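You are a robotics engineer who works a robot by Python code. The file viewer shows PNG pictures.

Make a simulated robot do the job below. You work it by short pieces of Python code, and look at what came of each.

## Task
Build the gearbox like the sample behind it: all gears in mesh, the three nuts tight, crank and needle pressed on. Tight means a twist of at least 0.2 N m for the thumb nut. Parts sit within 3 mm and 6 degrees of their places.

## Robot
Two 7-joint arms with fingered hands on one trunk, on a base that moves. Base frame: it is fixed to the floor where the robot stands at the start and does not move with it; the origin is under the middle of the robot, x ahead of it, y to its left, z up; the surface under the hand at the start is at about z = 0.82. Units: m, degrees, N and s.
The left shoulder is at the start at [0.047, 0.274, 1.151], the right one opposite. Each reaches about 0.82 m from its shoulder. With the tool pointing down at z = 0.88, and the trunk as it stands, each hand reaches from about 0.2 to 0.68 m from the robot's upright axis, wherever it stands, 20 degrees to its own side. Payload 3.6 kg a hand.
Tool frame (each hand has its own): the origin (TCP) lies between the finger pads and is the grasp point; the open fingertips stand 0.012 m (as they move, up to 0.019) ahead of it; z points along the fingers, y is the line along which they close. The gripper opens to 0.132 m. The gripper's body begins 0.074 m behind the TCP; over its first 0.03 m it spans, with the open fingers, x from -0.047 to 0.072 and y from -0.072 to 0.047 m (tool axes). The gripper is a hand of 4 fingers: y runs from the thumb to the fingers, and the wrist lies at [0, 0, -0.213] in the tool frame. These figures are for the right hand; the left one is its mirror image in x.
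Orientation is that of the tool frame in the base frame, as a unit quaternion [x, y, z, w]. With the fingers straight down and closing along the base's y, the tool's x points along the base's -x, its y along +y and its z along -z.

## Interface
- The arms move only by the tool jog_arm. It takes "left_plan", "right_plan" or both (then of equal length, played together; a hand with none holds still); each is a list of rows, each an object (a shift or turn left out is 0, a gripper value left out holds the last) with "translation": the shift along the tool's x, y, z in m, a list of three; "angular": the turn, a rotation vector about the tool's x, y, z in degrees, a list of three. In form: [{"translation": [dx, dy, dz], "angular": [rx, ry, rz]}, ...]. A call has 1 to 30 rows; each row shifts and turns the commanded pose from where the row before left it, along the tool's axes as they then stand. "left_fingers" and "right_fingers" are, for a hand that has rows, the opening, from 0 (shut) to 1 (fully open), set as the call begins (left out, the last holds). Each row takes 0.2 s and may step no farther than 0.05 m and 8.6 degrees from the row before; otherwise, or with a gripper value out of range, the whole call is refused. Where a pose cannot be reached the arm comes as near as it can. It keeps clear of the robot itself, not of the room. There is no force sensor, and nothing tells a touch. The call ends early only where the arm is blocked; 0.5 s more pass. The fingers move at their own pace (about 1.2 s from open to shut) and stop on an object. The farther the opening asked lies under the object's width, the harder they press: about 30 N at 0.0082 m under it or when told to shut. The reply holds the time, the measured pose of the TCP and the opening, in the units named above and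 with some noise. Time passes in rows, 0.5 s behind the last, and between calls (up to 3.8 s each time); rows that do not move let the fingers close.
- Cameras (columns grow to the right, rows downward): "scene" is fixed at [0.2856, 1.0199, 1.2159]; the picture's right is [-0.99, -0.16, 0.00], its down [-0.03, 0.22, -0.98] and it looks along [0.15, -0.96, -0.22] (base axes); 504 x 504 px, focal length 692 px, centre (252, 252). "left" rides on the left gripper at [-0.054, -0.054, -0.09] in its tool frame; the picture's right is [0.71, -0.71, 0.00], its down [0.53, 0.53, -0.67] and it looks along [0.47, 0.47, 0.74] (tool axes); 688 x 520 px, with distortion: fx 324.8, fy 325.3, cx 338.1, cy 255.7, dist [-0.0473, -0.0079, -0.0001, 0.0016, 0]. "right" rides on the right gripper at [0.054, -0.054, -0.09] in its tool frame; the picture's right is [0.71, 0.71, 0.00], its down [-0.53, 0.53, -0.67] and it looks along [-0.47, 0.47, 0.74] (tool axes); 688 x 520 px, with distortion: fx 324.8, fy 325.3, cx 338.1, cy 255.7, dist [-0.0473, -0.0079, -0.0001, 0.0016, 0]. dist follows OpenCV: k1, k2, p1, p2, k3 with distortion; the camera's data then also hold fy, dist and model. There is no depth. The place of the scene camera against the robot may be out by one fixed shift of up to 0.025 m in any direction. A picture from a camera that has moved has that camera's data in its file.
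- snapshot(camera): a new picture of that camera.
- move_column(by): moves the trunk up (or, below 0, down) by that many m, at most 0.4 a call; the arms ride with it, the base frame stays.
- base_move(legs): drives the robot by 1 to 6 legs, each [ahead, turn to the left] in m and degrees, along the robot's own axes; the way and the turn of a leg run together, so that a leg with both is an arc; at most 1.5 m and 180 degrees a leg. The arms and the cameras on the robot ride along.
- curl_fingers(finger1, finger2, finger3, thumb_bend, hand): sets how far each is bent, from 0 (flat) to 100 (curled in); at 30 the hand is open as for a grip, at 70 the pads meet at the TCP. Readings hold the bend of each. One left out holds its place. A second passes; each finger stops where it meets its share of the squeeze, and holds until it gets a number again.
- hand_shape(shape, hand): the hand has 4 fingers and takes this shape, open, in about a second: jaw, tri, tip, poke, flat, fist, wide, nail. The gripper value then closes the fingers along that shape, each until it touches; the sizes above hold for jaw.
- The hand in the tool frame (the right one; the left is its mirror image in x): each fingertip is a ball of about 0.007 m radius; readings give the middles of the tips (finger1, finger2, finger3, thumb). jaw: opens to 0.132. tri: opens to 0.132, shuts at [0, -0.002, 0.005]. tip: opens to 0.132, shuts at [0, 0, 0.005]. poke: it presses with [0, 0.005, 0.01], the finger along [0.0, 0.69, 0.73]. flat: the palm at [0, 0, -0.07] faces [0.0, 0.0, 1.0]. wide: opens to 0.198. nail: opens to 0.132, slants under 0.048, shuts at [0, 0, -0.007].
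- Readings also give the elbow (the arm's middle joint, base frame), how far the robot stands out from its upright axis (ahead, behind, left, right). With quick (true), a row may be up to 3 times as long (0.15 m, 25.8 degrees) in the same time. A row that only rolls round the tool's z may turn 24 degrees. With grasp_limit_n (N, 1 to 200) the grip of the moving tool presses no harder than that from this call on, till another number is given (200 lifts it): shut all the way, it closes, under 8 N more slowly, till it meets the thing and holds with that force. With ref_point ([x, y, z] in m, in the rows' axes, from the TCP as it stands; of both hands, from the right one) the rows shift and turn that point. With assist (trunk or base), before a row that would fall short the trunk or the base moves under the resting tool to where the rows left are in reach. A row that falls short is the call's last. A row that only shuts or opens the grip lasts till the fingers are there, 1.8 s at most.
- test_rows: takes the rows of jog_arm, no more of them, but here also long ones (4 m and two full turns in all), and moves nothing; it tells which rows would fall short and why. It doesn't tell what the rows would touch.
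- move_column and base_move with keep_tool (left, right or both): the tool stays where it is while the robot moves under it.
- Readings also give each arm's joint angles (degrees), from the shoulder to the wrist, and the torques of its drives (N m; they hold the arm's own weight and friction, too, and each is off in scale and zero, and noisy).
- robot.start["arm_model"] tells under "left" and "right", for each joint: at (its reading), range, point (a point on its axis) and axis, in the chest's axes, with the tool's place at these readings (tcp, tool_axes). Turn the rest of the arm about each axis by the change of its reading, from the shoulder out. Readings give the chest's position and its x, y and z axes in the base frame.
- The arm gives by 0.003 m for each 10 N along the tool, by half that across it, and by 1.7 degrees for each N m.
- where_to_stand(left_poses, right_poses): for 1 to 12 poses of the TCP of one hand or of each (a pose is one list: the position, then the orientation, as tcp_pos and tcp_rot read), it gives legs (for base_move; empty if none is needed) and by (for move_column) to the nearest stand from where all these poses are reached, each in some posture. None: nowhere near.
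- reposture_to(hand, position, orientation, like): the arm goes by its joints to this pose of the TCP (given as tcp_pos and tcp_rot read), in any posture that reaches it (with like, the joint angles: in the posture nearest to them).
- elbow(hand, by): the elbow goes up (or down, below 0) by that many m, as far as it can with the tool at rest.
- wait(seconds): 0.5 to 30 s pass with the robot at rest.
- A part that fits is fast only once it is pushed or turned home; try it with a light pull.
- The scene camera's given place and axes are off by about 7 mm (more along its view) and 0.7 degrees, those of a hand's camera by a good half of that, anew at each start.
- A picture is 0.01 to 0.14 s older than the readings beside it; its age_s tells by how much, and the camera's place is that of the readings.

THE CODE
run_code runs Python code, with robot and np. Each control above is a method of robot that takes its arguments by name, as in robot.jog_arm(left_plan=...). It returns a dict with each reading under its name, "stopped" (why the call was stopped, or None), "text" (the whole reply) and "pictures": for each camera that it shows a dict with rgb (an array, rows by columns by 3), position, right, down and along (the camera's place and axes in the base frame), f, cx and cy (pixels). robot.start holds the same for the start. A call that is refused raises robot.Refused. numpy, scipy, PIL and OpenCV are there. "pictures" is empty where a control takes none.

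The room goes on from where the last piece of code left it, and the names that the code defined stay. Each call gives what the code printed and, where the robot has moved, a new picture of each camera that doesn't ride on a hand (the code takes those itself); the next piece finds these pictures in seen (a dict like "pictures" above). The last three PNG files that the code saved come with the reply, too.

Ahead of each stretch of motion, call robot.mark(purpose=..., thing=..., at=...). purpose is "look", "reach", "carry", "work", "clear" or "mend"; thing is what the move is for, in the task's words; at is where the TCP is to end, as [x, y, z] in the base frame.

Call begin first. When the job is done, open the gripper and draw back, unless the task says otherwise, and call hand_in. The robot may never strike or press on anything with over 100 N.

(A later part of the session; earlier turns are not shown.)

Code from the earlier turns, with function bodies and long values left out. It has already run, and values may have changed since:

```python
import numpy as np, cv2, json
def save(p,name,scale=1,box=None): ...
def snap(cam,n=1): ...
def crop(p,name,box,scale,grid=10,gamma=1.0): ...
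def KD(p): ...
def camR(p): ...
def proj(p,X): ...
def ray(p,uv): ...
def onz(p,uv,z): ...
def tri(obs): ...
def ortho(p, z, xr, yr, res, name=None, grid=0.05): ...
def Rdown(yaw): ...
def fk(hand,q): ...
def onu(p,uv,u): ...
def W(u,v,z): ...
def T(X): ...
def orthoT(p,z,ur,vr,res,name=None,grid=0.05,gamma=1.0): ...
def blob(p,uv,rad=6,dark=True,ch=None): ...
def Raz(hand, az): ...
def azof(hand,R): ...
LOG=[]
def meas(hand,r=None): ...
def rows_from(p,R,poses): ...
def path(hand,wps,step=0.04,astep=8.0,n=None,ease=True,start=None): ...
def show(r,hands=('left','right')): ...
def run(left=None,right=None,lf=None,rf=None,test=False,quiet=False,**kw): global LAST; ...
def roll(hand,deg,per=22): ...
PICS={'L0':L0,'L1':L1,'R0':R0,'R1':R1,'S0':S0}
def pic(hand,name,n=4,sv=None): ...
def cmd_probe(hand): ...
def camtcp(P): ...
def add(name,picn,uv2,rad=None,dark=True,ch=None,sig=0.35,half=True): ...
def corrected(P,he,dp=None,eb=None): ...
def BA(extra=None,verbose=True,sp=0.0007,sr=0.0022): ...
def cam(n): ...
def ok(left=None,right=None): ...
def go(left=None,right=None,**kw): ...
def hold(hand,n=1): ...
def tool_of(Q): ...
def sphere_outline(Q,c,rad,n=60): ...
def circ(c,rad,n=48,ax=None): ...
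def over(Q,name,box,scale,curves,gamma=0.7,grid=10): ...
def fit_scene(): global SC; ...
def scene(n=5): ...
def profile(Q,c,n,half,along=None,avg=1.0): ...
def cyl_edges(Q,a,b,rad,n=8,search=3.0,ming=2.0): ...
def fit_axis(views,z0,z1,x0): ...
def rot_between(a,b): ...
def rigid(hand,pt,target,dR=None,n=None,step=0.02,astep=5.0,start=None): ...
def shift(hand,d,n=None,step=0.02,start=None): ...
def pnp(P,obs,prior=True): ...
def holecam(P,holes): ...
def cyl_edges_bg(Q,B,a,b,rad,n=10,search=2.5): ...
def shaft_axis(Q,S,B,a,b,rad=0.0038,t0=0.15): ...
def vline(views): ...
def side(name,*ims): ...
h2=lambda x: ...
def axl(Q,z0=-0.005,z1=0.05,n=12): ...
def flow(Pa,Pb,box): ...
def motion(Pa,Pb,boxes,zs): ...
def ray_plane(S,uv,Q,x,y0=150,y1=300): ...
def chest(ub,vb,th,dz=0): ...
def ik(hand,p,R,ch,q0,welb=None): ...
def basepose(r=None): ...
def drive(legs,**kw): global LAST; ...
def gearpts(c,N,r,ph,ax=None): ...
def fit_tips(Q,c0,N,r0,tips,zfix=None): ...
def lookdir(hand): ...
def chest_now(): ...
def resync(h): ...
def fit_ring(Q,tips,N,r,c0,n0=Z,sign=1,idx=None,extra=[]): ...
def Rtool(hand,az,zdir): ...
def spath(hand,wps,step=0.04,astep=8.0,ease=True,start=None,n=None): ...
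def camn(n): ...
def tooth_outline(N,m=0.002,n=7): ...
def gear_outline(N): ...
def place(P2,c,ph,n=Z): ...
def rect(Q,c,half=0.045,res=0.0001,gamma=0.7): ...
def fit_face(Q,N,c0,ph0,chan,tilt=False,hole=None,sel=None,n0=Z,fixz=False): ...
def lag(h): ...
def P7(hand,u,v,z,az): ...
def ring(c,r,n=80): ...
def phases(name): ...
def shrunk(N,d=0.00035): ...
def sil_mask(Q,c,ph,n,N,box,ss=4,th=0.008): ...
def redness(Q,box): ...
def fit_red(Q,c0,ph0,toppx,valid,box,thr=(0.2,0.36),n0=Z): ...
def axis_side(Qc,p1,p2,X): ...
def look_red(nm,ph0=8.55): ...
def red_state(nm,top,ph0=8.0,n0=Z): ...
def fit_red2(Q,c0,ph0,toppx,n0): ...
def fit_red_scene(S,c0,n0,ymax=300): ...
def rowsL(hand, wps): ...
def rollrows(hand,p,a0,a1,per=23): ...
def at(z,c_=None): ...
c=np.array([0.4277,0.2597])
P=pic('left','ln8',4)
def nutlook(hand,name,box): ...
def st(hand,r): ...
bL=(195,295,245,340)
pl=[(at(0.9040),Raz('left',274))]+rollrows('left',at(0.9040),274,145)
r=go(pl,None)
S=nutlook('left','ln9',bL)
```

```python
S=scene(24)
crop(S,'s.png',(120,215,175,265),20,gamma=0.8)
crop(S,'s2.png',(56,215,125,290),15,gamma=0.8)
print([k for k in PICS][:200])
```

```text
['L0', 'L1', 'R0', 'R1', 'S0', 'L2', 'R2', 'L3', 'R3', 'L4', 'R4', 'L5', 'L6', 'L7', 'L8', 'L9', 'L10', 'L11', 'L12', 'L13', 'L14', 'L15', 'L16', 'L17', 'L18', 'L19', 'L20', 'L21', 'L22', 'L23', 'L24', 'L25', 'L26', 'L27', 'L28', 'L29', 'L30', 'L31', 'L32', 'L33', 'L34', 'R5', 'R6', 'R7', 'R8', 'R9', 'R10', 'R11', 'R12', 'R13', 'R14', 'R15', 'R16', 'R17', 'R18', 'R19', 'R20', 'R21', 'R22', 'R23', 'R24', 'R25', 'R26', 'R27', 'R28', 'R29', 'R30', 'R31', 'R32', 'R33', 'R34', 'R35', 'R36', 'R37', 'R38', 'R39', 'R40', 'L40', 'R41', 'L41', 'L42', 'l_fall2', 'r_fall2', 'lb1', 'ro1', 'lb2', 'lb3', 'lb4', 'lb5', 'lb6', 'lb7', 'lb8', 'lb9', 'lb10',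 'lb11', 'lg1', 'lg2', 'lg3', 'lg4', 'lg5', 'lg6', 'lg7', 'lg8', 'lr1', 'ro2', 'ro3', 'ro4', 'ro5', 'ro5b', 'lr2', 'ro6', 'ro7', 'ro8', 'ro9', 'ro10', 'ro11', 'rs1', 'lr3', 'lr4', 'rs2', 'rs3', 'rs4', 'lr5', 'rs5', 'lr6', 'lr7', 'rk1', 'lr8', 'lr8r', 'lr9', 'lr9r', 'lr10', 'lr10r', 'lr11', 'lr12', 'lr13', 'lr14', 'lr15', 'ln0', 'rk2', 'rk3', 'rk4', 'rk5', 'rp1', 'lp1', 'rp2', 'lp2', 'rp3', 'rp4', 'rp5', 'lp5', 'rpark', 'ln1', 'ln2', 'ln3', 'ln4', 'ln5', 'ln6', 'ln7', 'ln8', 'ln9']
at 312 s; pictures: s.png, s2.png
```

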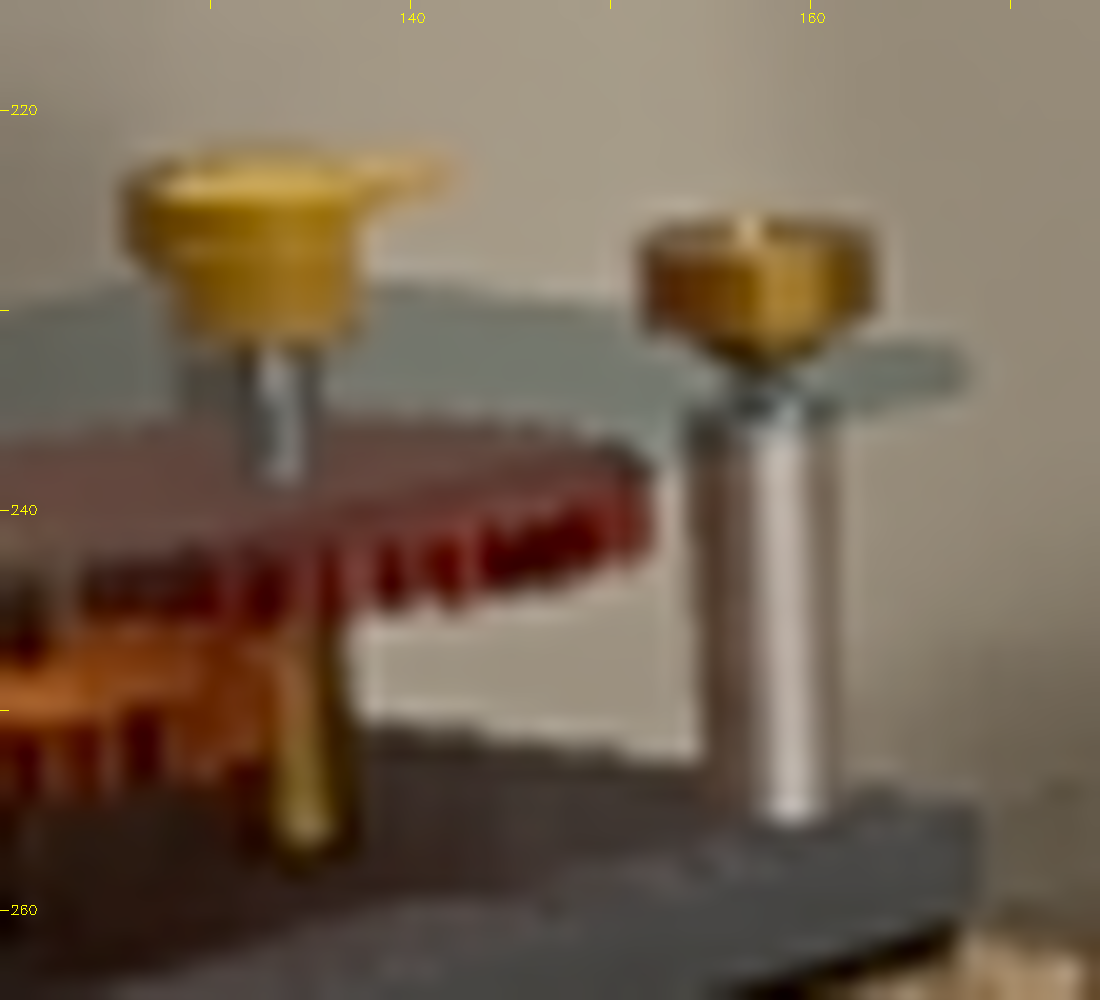

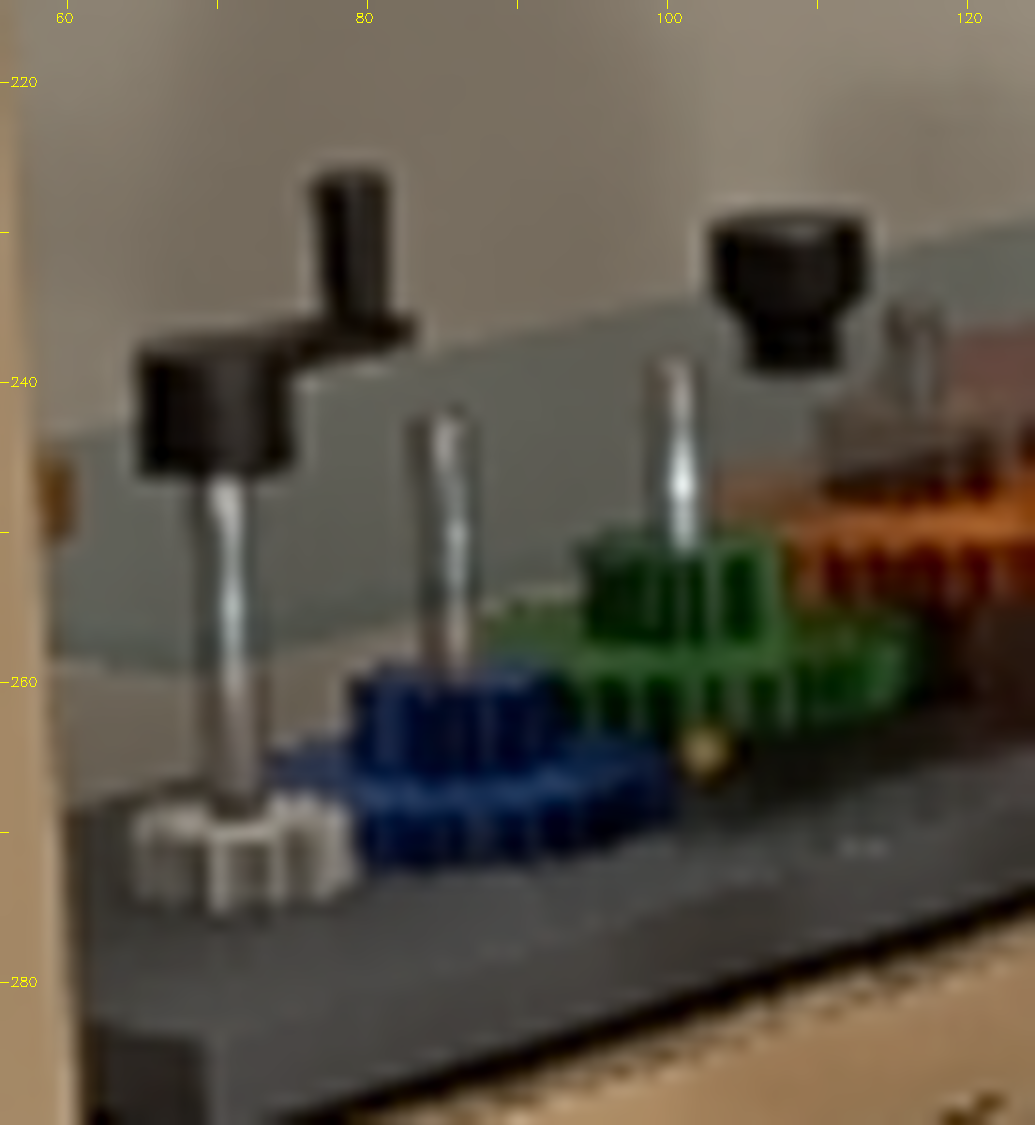

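```python
pl=[(at(0.9035),Raz('left',139))]+rollrows('left',at(0.9035),139,2)
r=go(pl,None); st('left',r); S=nutlook('left','ln10',bL)
```

```text
left T [0.428  0.2614 0.9018] cmd [0.4277 0.2597 0.9035] az 2.3 tilt [0.12 0.22] w 0.0241 q [112.4, 95.6, -125.9, 142.3, -92.2, 62.0, -155.7] elb [0.303 0.479 1.25 ]
["left joints allow a turn about the tool's z of: [10.0, -320.0]"]
lag -1.7 tq [5.57, -2.21, 4.27, 1.24, 0.07, -0.15, 0.17] tips [[-0.016, -0.0003, 0.004], [-0.0001, 0.015, 0.0041], [0.0155, -0.0001, 0.0038], [-0.0005, -0.0149, 0.0032]]
at 314 s; pictures: scene, l.png, s.png
```

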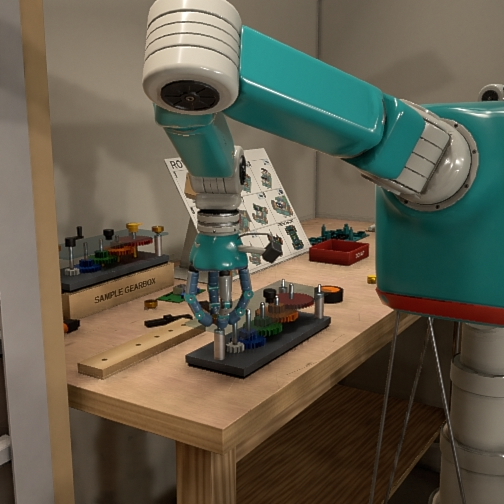

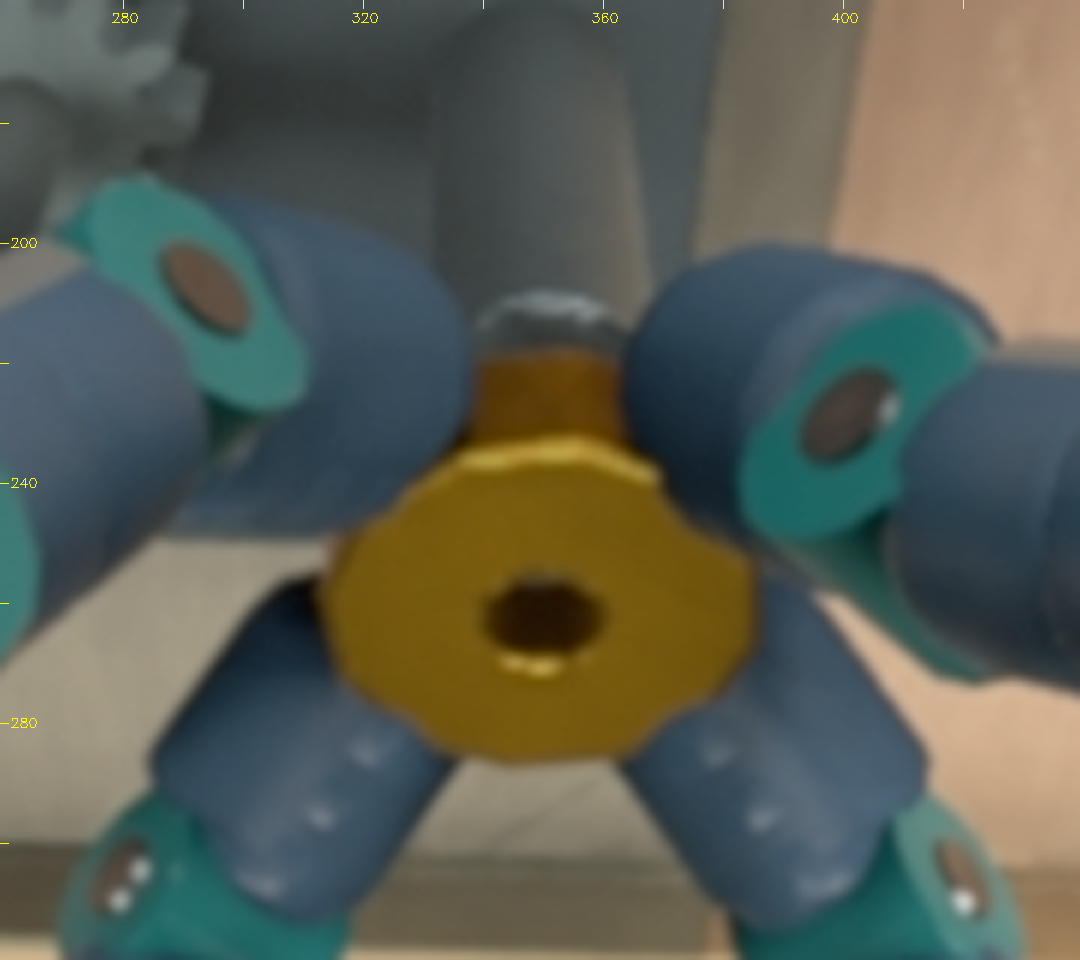

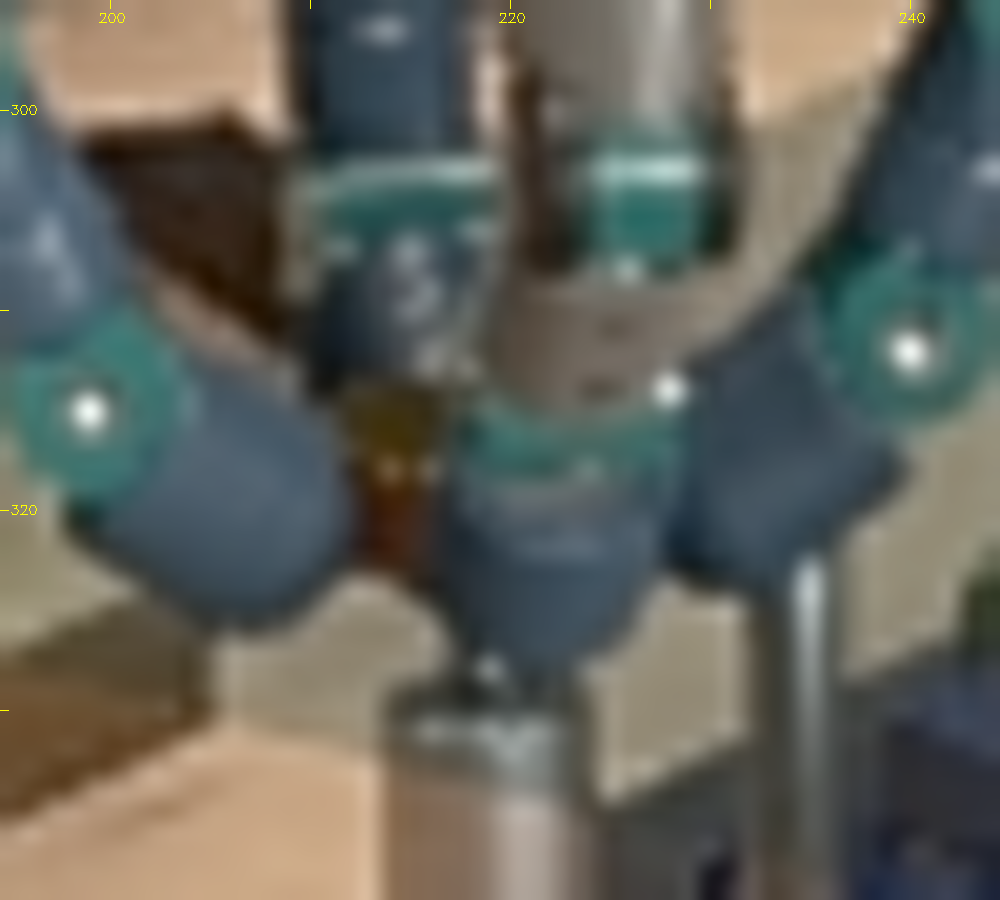

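```python
pl=hold('left',2)+[(at(0.9135),Raz('left',8))]+rollrows('left',at(0.9135),8,280)
r=go(pl,None,lf=0.032/0.132); st('left',r); S=nutlook('left','ln11',bL)
```

```text
left T [0.4277 0.2588 0.9117] cmd [0.4277 0.2597 0.9135] az 280.2 tilt [-0.01 -0.11] w 0.0319 q [113.0, 96.4, -124.6, 142.3, -90.2, 63.2, 121.5] elb [0.301 0.485 1.254]
["left joints allow a turn about the tool's z of: [290.0, -50.0]"]
lag -1.8 tq [5.2, -2.0, 3.5, 0.71, 0.02, 0.13, 0.12] tips [[-0.0233, 0.0001, 0.0059], [0.0005, 0.0225, 0.0047], [0.0219, -0.0001, 0.0048], [0.0001, -0.0221, 0.0059]]
at 319 s; pictures: scene, l.png, s.png
```

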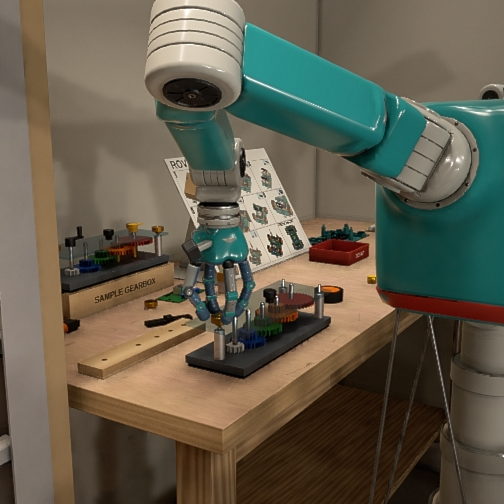

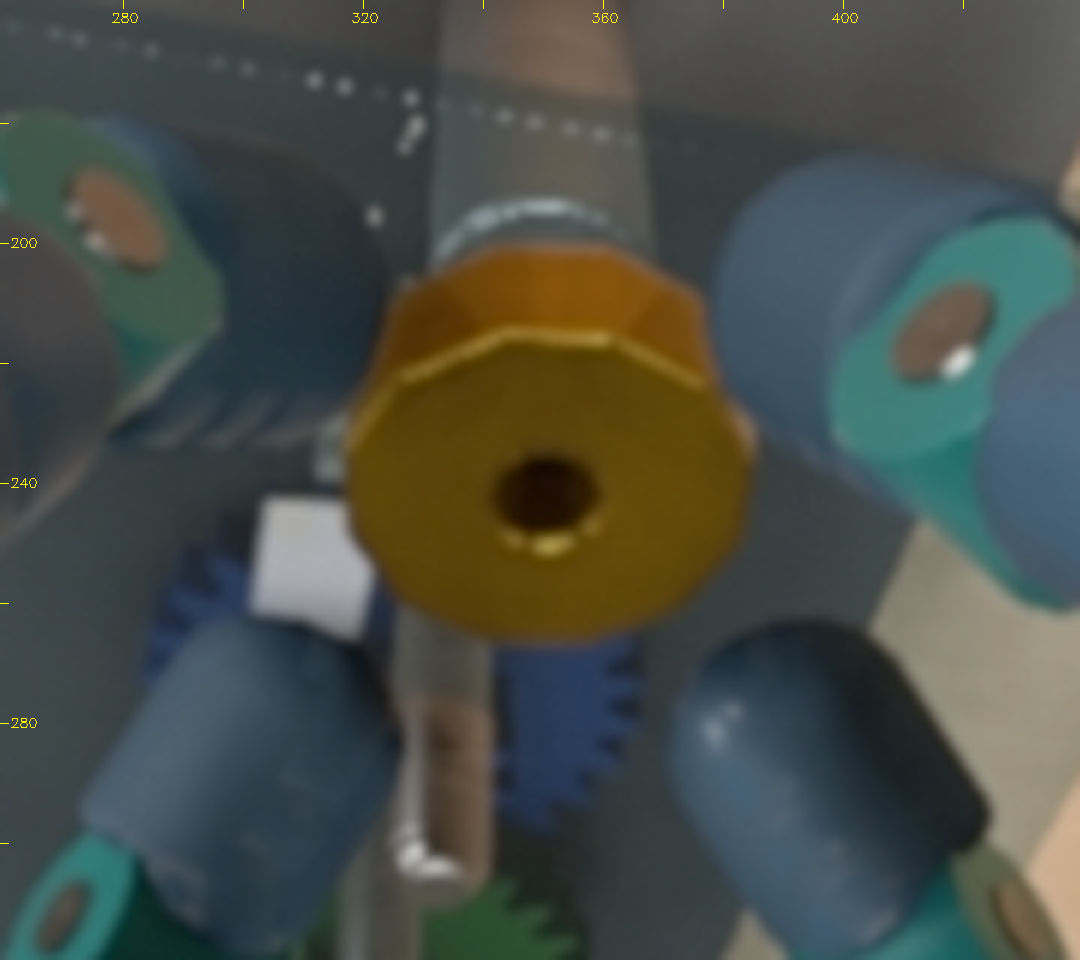

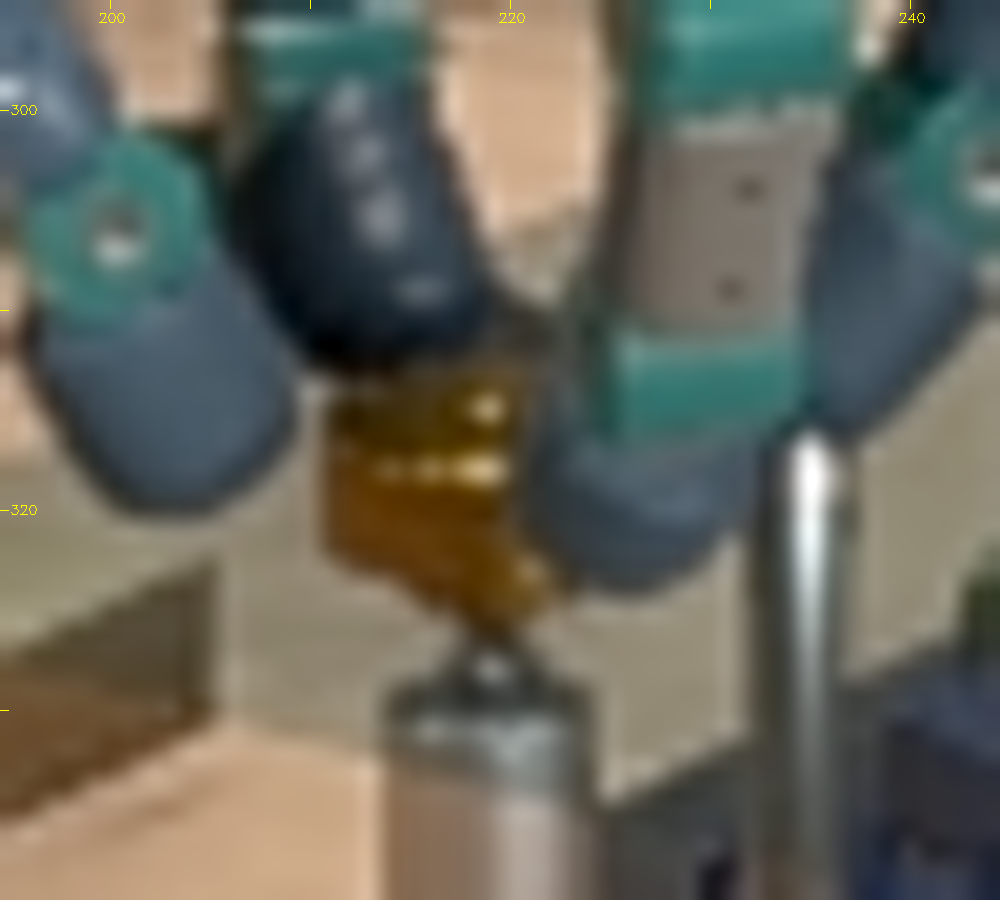

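```python
def tq(hand,n=10):
    a=np.array([robot.snapshot(camera=hand)[hand+'_joint torques'] for i in range(n)]); return a.mean(0).round(3),a.std(0).round(3)
print(tq('left'))
c=np.array([0.4280,0.2603])
pl=path('left',[(at(0.9083),322)],astep=8.4,ease=False)
print(len(pl))
r=go(pl,None); st('left',r)
pl=hold('left',2)+rollrows('left',at(0.9083),322,-2,per=23.5)
r=go(pl,None,lf=0.0205/0.132); st('left',r); print(tq('left')); S=nutlook('left','ln12',bL)
```

```text
Traceback (most recent call last):
  File "code195", line 3, in <module>
    print(tq('left'))
          ~~^^^^^^^^
  File "code195", line 2, in tq
    a=np.array([robot.snapshot(camera=hand)[hand+'_joint torques'] for i in range(n)]); return a.mean(0).round(3),a.std(0).round(3)
                ~~~~~~~~~~~~~~~~~~~~~~~~~~~^^^^^^^^^^^^^^^^^^^^^^^
KeyError: 'left_joint torques'
at 319 s; pictures: none, as the robot has not moved
```

```python
s=robot.snapshot(camera='left'); print([k for k in s]); print(s['text'][:600])
print([ (round(x[1]['left_joint torques'][6],2)) for x in LOG[-60:]])
print([ (round(x[1]['right_joint torques'][6],2)) for x in LOG[-60:]])
```

```text
['stopped', 'text', 'taken', 'pictures']
taken
[0.14, 0.24, 0.13, 0.15, 0.16, 0.14, 0.2, 0.14, 0.23, 0.2, 0.18, 0.17, 0.18, 0.18, 0.2, 0.17, 0.19, 0.18, 0.18, 0.17, 0.24, 0.19, 0.2, 0.2, 0.2, 0.16, 0.18, 0.14, 0.23, 0.16, 0.17, 0.22, 0.18, 0.2, 0.16, 0.2, 0.2, 0.17, 0.24, 0.24, 0.18, 0.21, 0.18, 0.2, 0.16, 0.18, 0.21, 0.18, 0.22, 0.13, 0.2, 0.14, 0.2, 0.24, 0.14, 0.15, 0.17, 0.09, 0.17, 0.12]
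[0.01, -0.02, 0.02, -0.01, -0.02, -0.02, -0.02, -0.01, 0.01, 0.03, 0.02, -0.06, 0.06, 0.0, 0.04, 0.02, 0.02, 0.02, 0.03, 0.0, -0.05, 0.06, 0.01, 0.05, 0.05, 0.01, -0.01, 0.02, 0.01, 0.0, 0.0, 0.01, 0.03, 0.01, -0.02, 0.0, 0.02, -0.01, 0.04, -0.02, 0.02, -0.01, -0.02, 0.0, 0.06, 0.01, 0.01, 0.0, 0.06, -0.02, 0.0, 0.03, -0.03, 0.01, 0.04, -0.01, 0.0, 0.02, 0.01, 0.0]
at 319 s; pictures: none, as the robot has not moved
```

```python
c=np.array([0.4280,0.2603])
pl=[(at(0.9135),Raz('left',303)),(at(0.911),Raz('left',311.4)),(at(0.9085),Raz('left',319.8))]
r=go(pl,None); st('left',r)
pl=hold('left',2)+rollrows('left',at(0.9085),319.8,-2,per=23.5)
r=go(pl,None,lf=0.0205/0.132); st('left',r); S=nutlook('left','ln12',bL)
```

```text
left T [0.4293 0.2592 0.9051] cmd [0.428  0.2603 0.9085] az 319.5 tilt [-0.22 -0.05] w 0.0319 q [110.5, 96.2, -123.0, 142.0, -91.0, 62.9, 161.3] elb [0.299 0.487 1.252]
["left joints allow a turn about the tool's z of: [330.0, -10.0]"]
lag -3.4 tq [5.06, -2.47, 3.54, 0.39, -0.04, 0.09, 0.26] tips [[-0.0233, 0.0001, 0.0059], [0.0005, 0.0225, 0.0047], [0.0219, -0.0001, 0.0048], [0.0001, -0.0221, 0.0059]]
left T [0.4283 0.2596 0.9049] cmd [0.428  0.2603 0.9085] az 358.2 tilt [-0.28  0.23] w 0.0241 q [106.5, 96.1, -119.2, 142.0, -91.7, 63.8, -160.0] elb [0.304 0.485 1.248]
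["left joints allow a turn about the tool's z of: [10.0, -330.0]"]
lag -3.6 tq [6.49, -0.83, 4.87, 0.22, -0.27, 0.23, 0.17] tips [[-0.017, 0.0001, 0.0052], [0.0005, 0.0161, 0.0049], [0.0162, -0.0001, 0.0042], [0.0003, -0.0167, 0.004]]
at 325 s; pictures: scene, l.png, s.png
```

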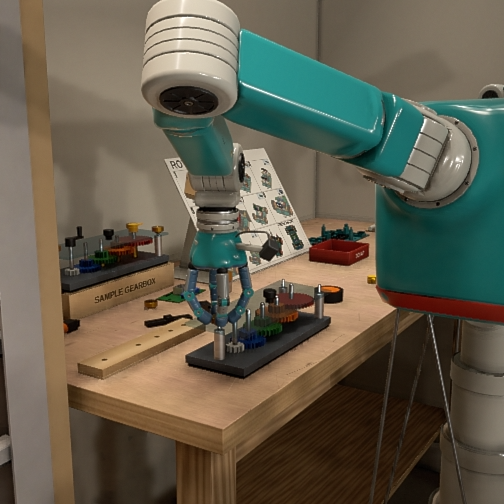

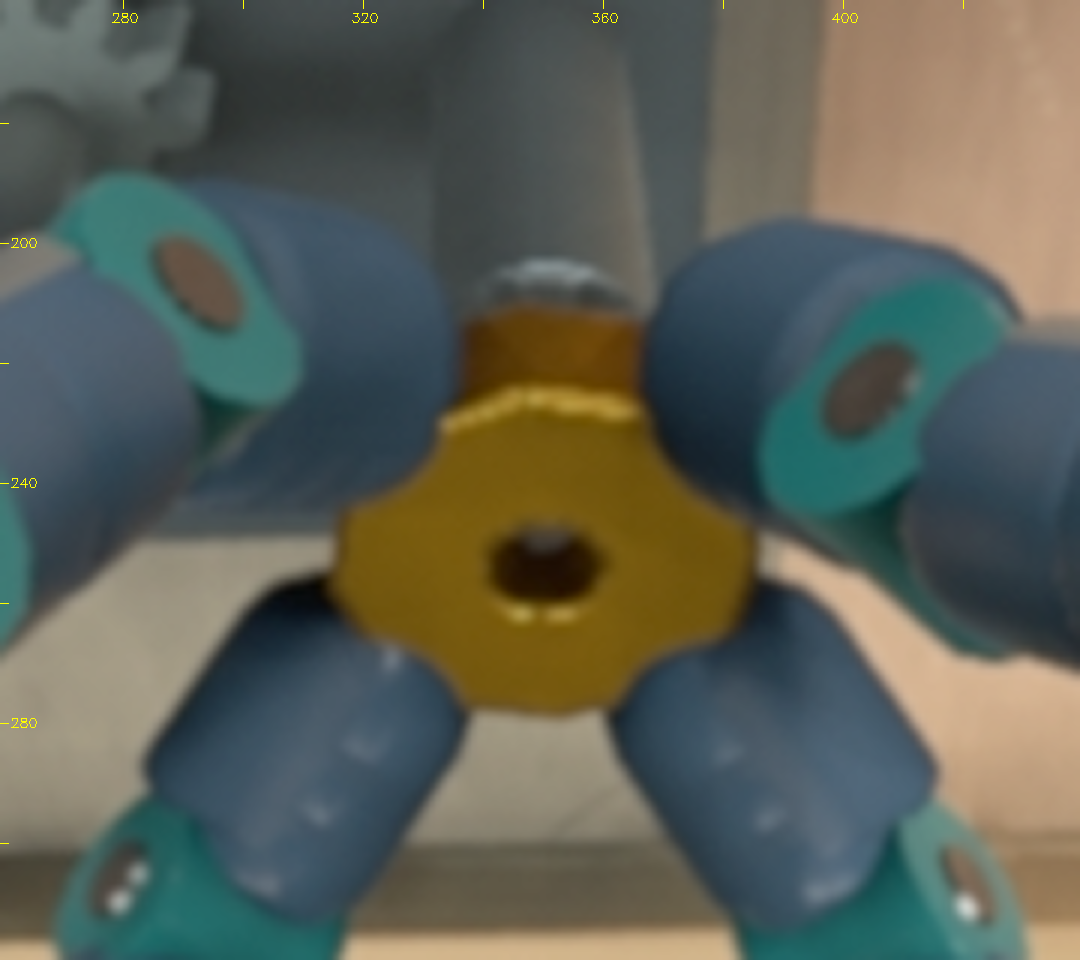

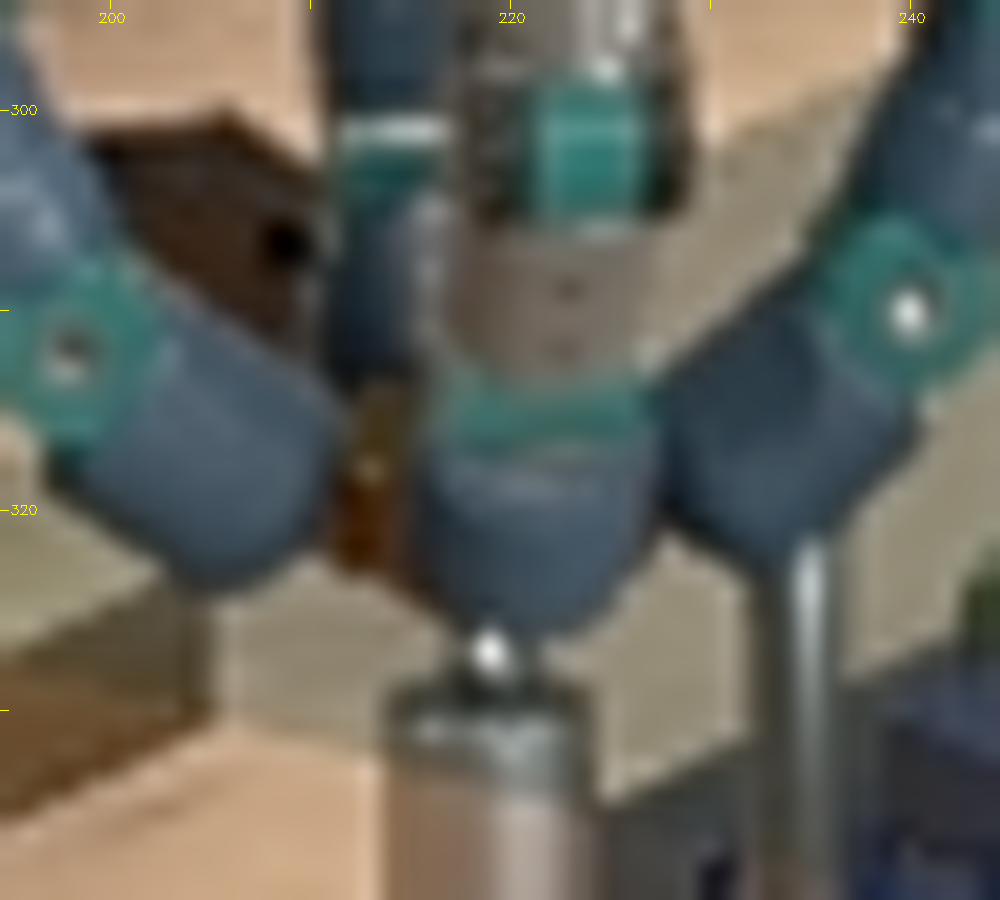

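```python
def stroke(hand,z,a_hi,a_lo,w=0.0205,wo=0.032,back=True,c_=None,a_from=None):
    key='lf' if hand=='left' else 'rf'
    G=lambda pl,**k: go(pl,None,**k) if hand=='left' else go(None,pl,**k)
    p=at(z,c_)
    if back:
        a=a_from if a_from is not None else a_lo
        pl=[(p,Raz(hand,a))]*2+rollrows(hand,p,a,a_hi,per=23.5)
        r=G(pl,quiet=True,**{key:wo/0.132})
        if r['stopped']: return r
    pl=hold(hand,2)+rollrows(hand,p,a_hi,a_lo,per=23.5)
    r=G(pl,**{key:w/0.132}); st(hand,r); return r
r=stroke('left',0.9078,320,-2); S=nutlook('left','ln13',bL)
```

```text
left T [0.4282 0.2598 0.9029] cmd [0.428  0.2603 0.9078] az 358.2 tilt [0. 0.] w 0.0227 q [107.4, 96.3, -120.4, 142.2, -92.0, 63.2, -159.9] elb [0.301 0.487 1.25 ]
["left joints allow a turn about the tool's z of: [10.0, -330.0]"]
lag -4.9 tq [5.46, -2.3, 4.1, 1.06, 0.3, -0.02, 0.16] tips [[-0.0165, -0.0002, 0.005], [-0.0001, 0.016, 0.0051], [0.0167, -0.0004, 0.0039], [0.0002, -0.0172, 0.0047]]
at 333 s; pictures: scene, l.png, s.png
```

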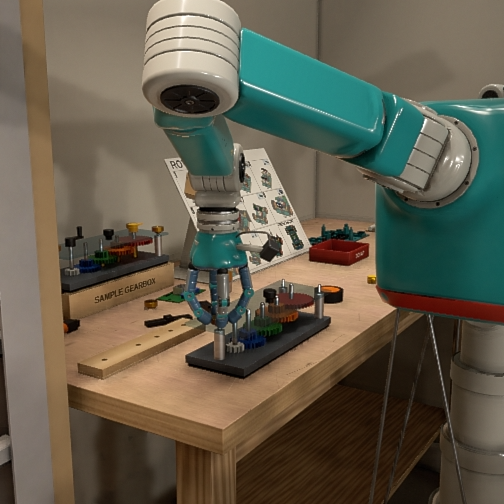

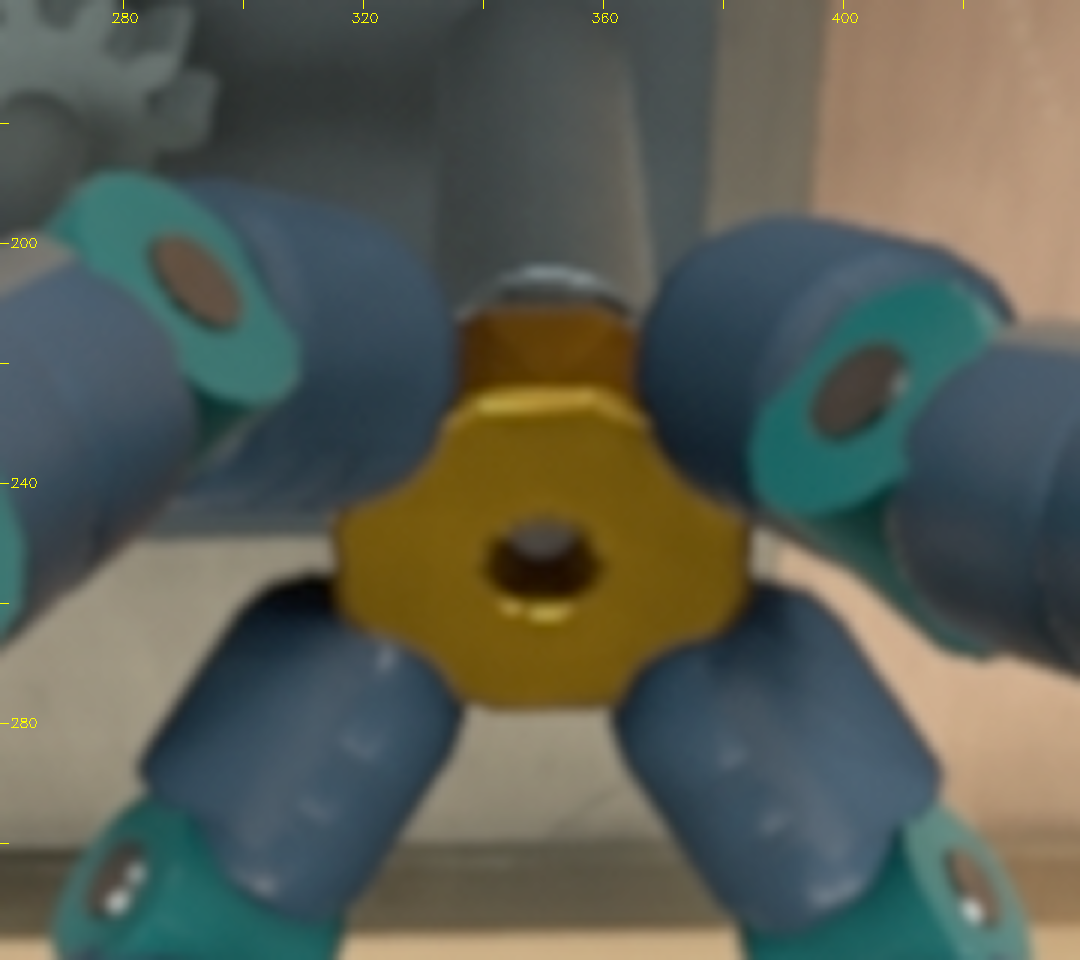

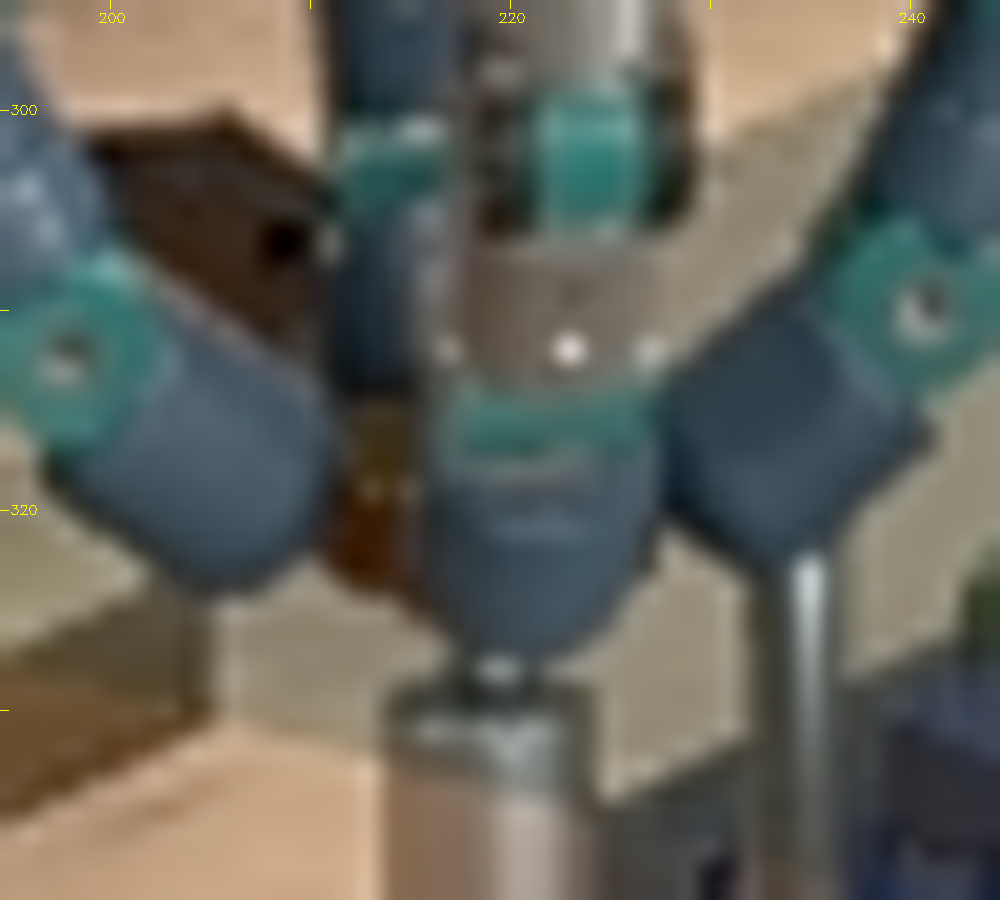

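```python
r=stroke('left',0.9073,320,-2); S=nutlook('left','ln14',bL)
```

```text
left T [0.428  0.2604 0.9024] cmd [0.428  0.2603 0.9073] az 358.1 tilt [ 0.06 -0.1 ] w 0.0242 q [108.7, 96.3, -121.7, 142.2, -92.0, 62.9, -160.0] elb [0.3   0.485 1.251]
["left joints allow a turn about the tool's z of: [10.0, -330.0]"]
lag -4.9 tq [6.31, -1.97, 5.06, -0.18, -0.3, 0.07, 0.23] tips [[-0.0165, 0.0004, 0.0046], [-0.0007, 0.016, 0.0041], [0.016, -0.0001, 0.004], [0.0003, -0.0177, 0.0042]]
at 341 s; pictures: scene, l.png, s.png
```

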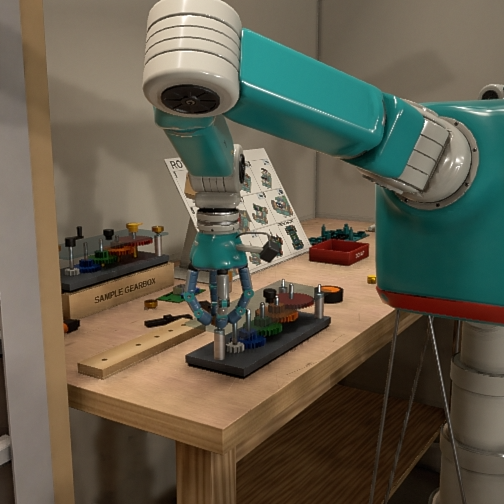

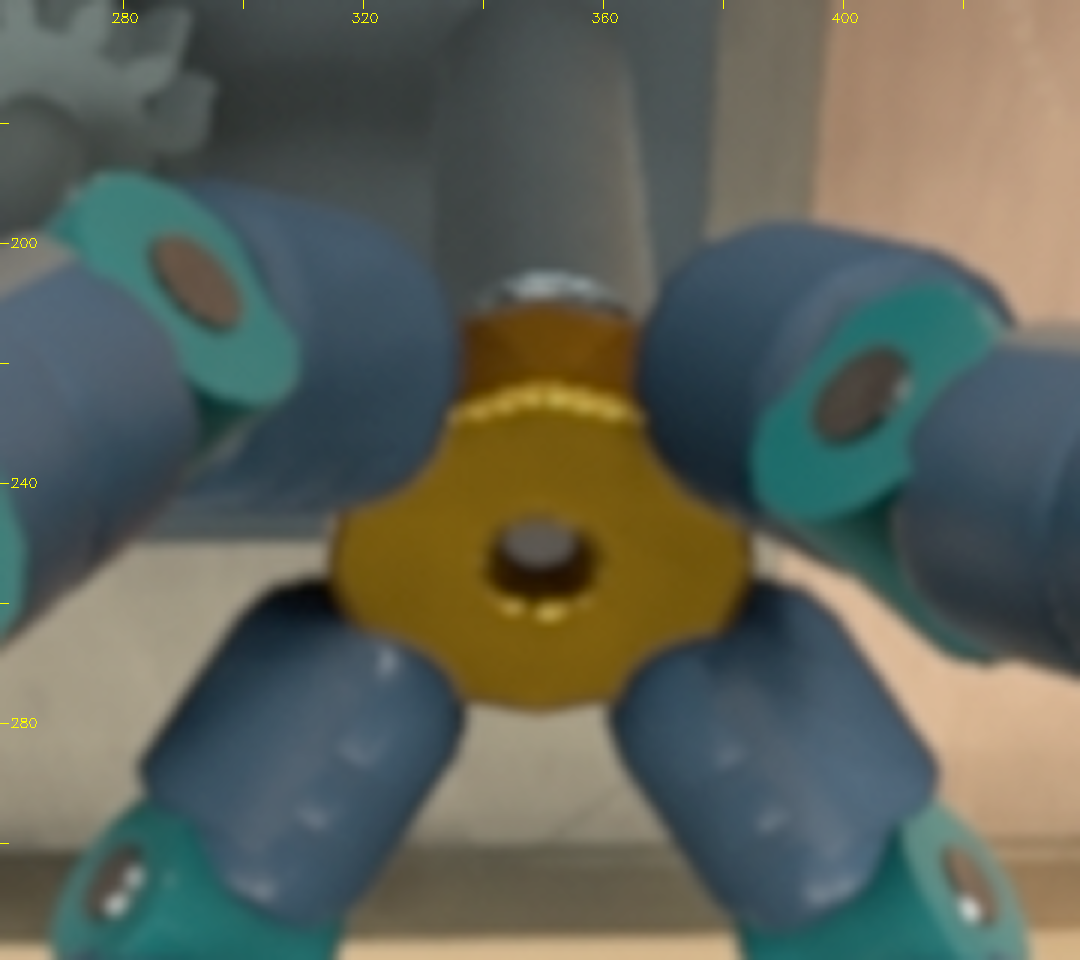

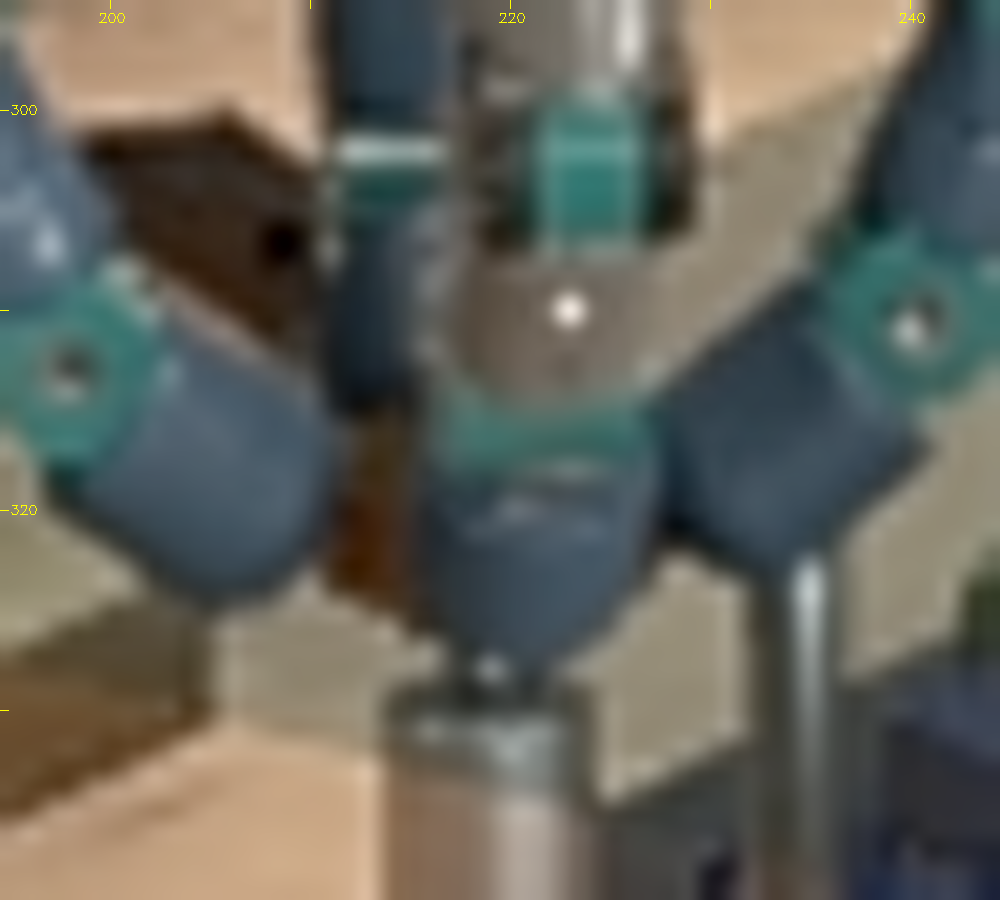

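```python
r=stroke('left',0.9068,320,-2); S=nutlook('left','ln15',bL)
```

```text
left T [0.4283 0.2607 0.9032] cmd [0.428  0.2603 0.9068] az 358.2 tilt [-0.06  0.1 ] w 0.0221 q [109.2, 96.1, -122.1, 142.2, -91.8, 63.0, -159.9] elb [0.302 0.482 1.25 ]
["left joints allow a turn about the tool's z of: [10.0, -330.0]"]
lag -3.6 tq [6.55, -1.23, 5.48, 0.97, -0.12, 0.08, 0.14] tips [[-0.0169, 0.0, 0.0041], [-0.0006, 0.0173, 0.0051], [0.0162, 0.0001, 0.004], [0.0001, -0.0172, 0.0048]]
at 350 s; pictures: scene, l.png, s.png
```

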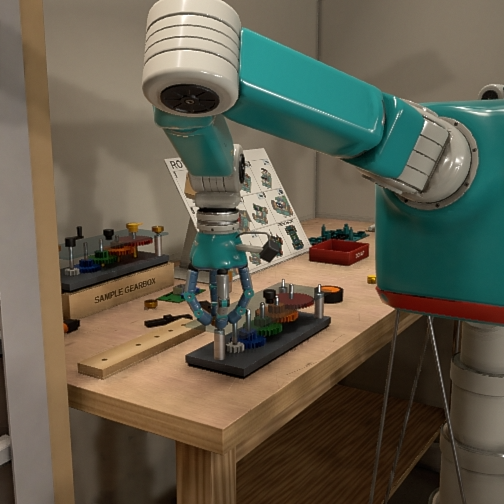

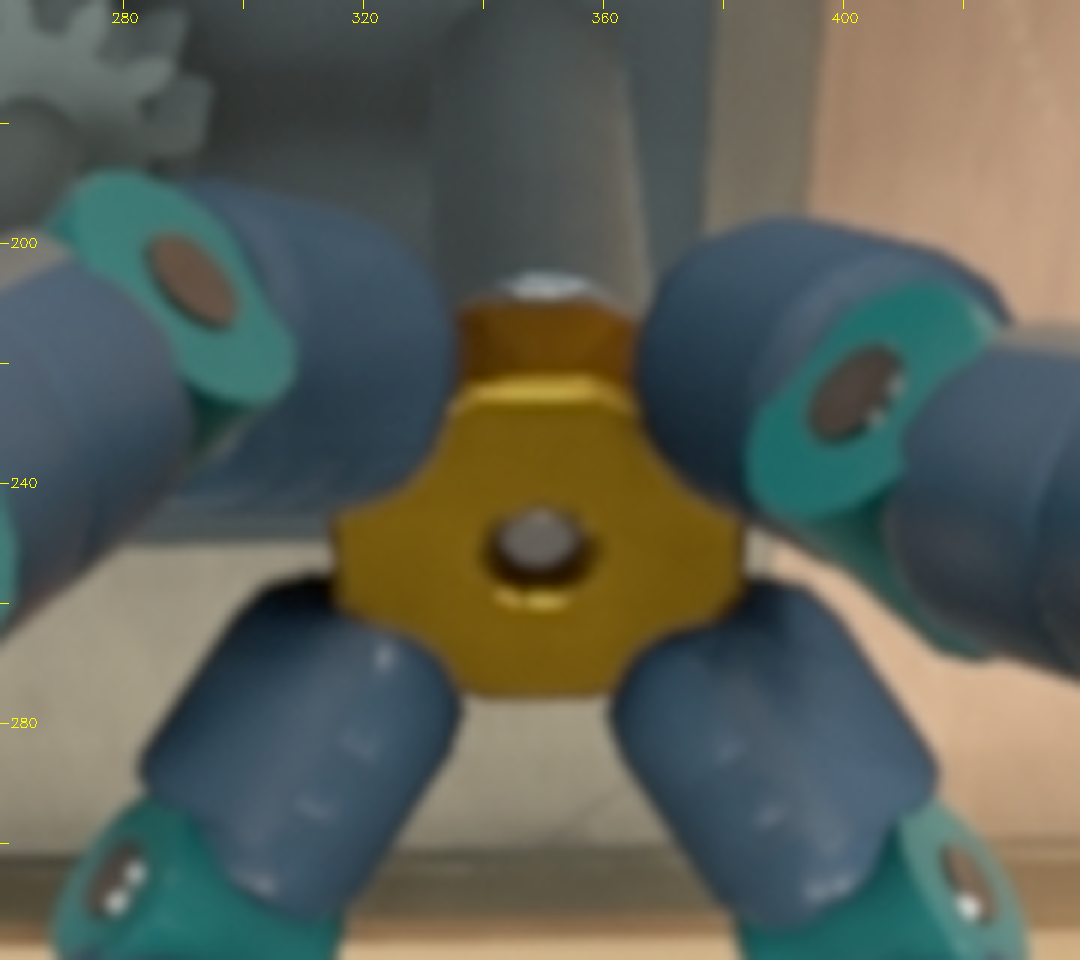

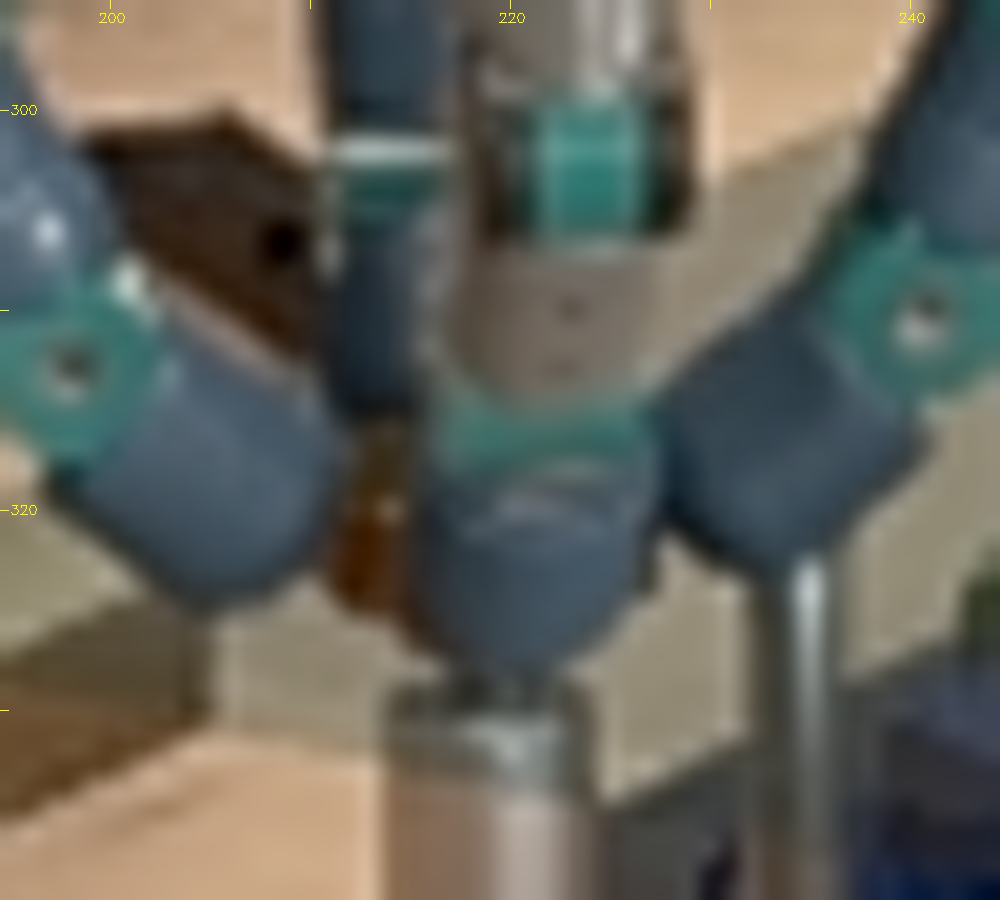

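```python
S=scene(16); crop(S,'s.png',(180,265,345,385),7,gamma=0.9)
crop(PICS['ln14'],'a.png',(0,0,688,520),2,grid=20,gamma=0.8); crop(PICS['ln15'],'b.png',(0,0,688,520),2,grid=20,gamma=0.8)
```

```text
at 350 s; pictures: s.png, a.png, b.png
```

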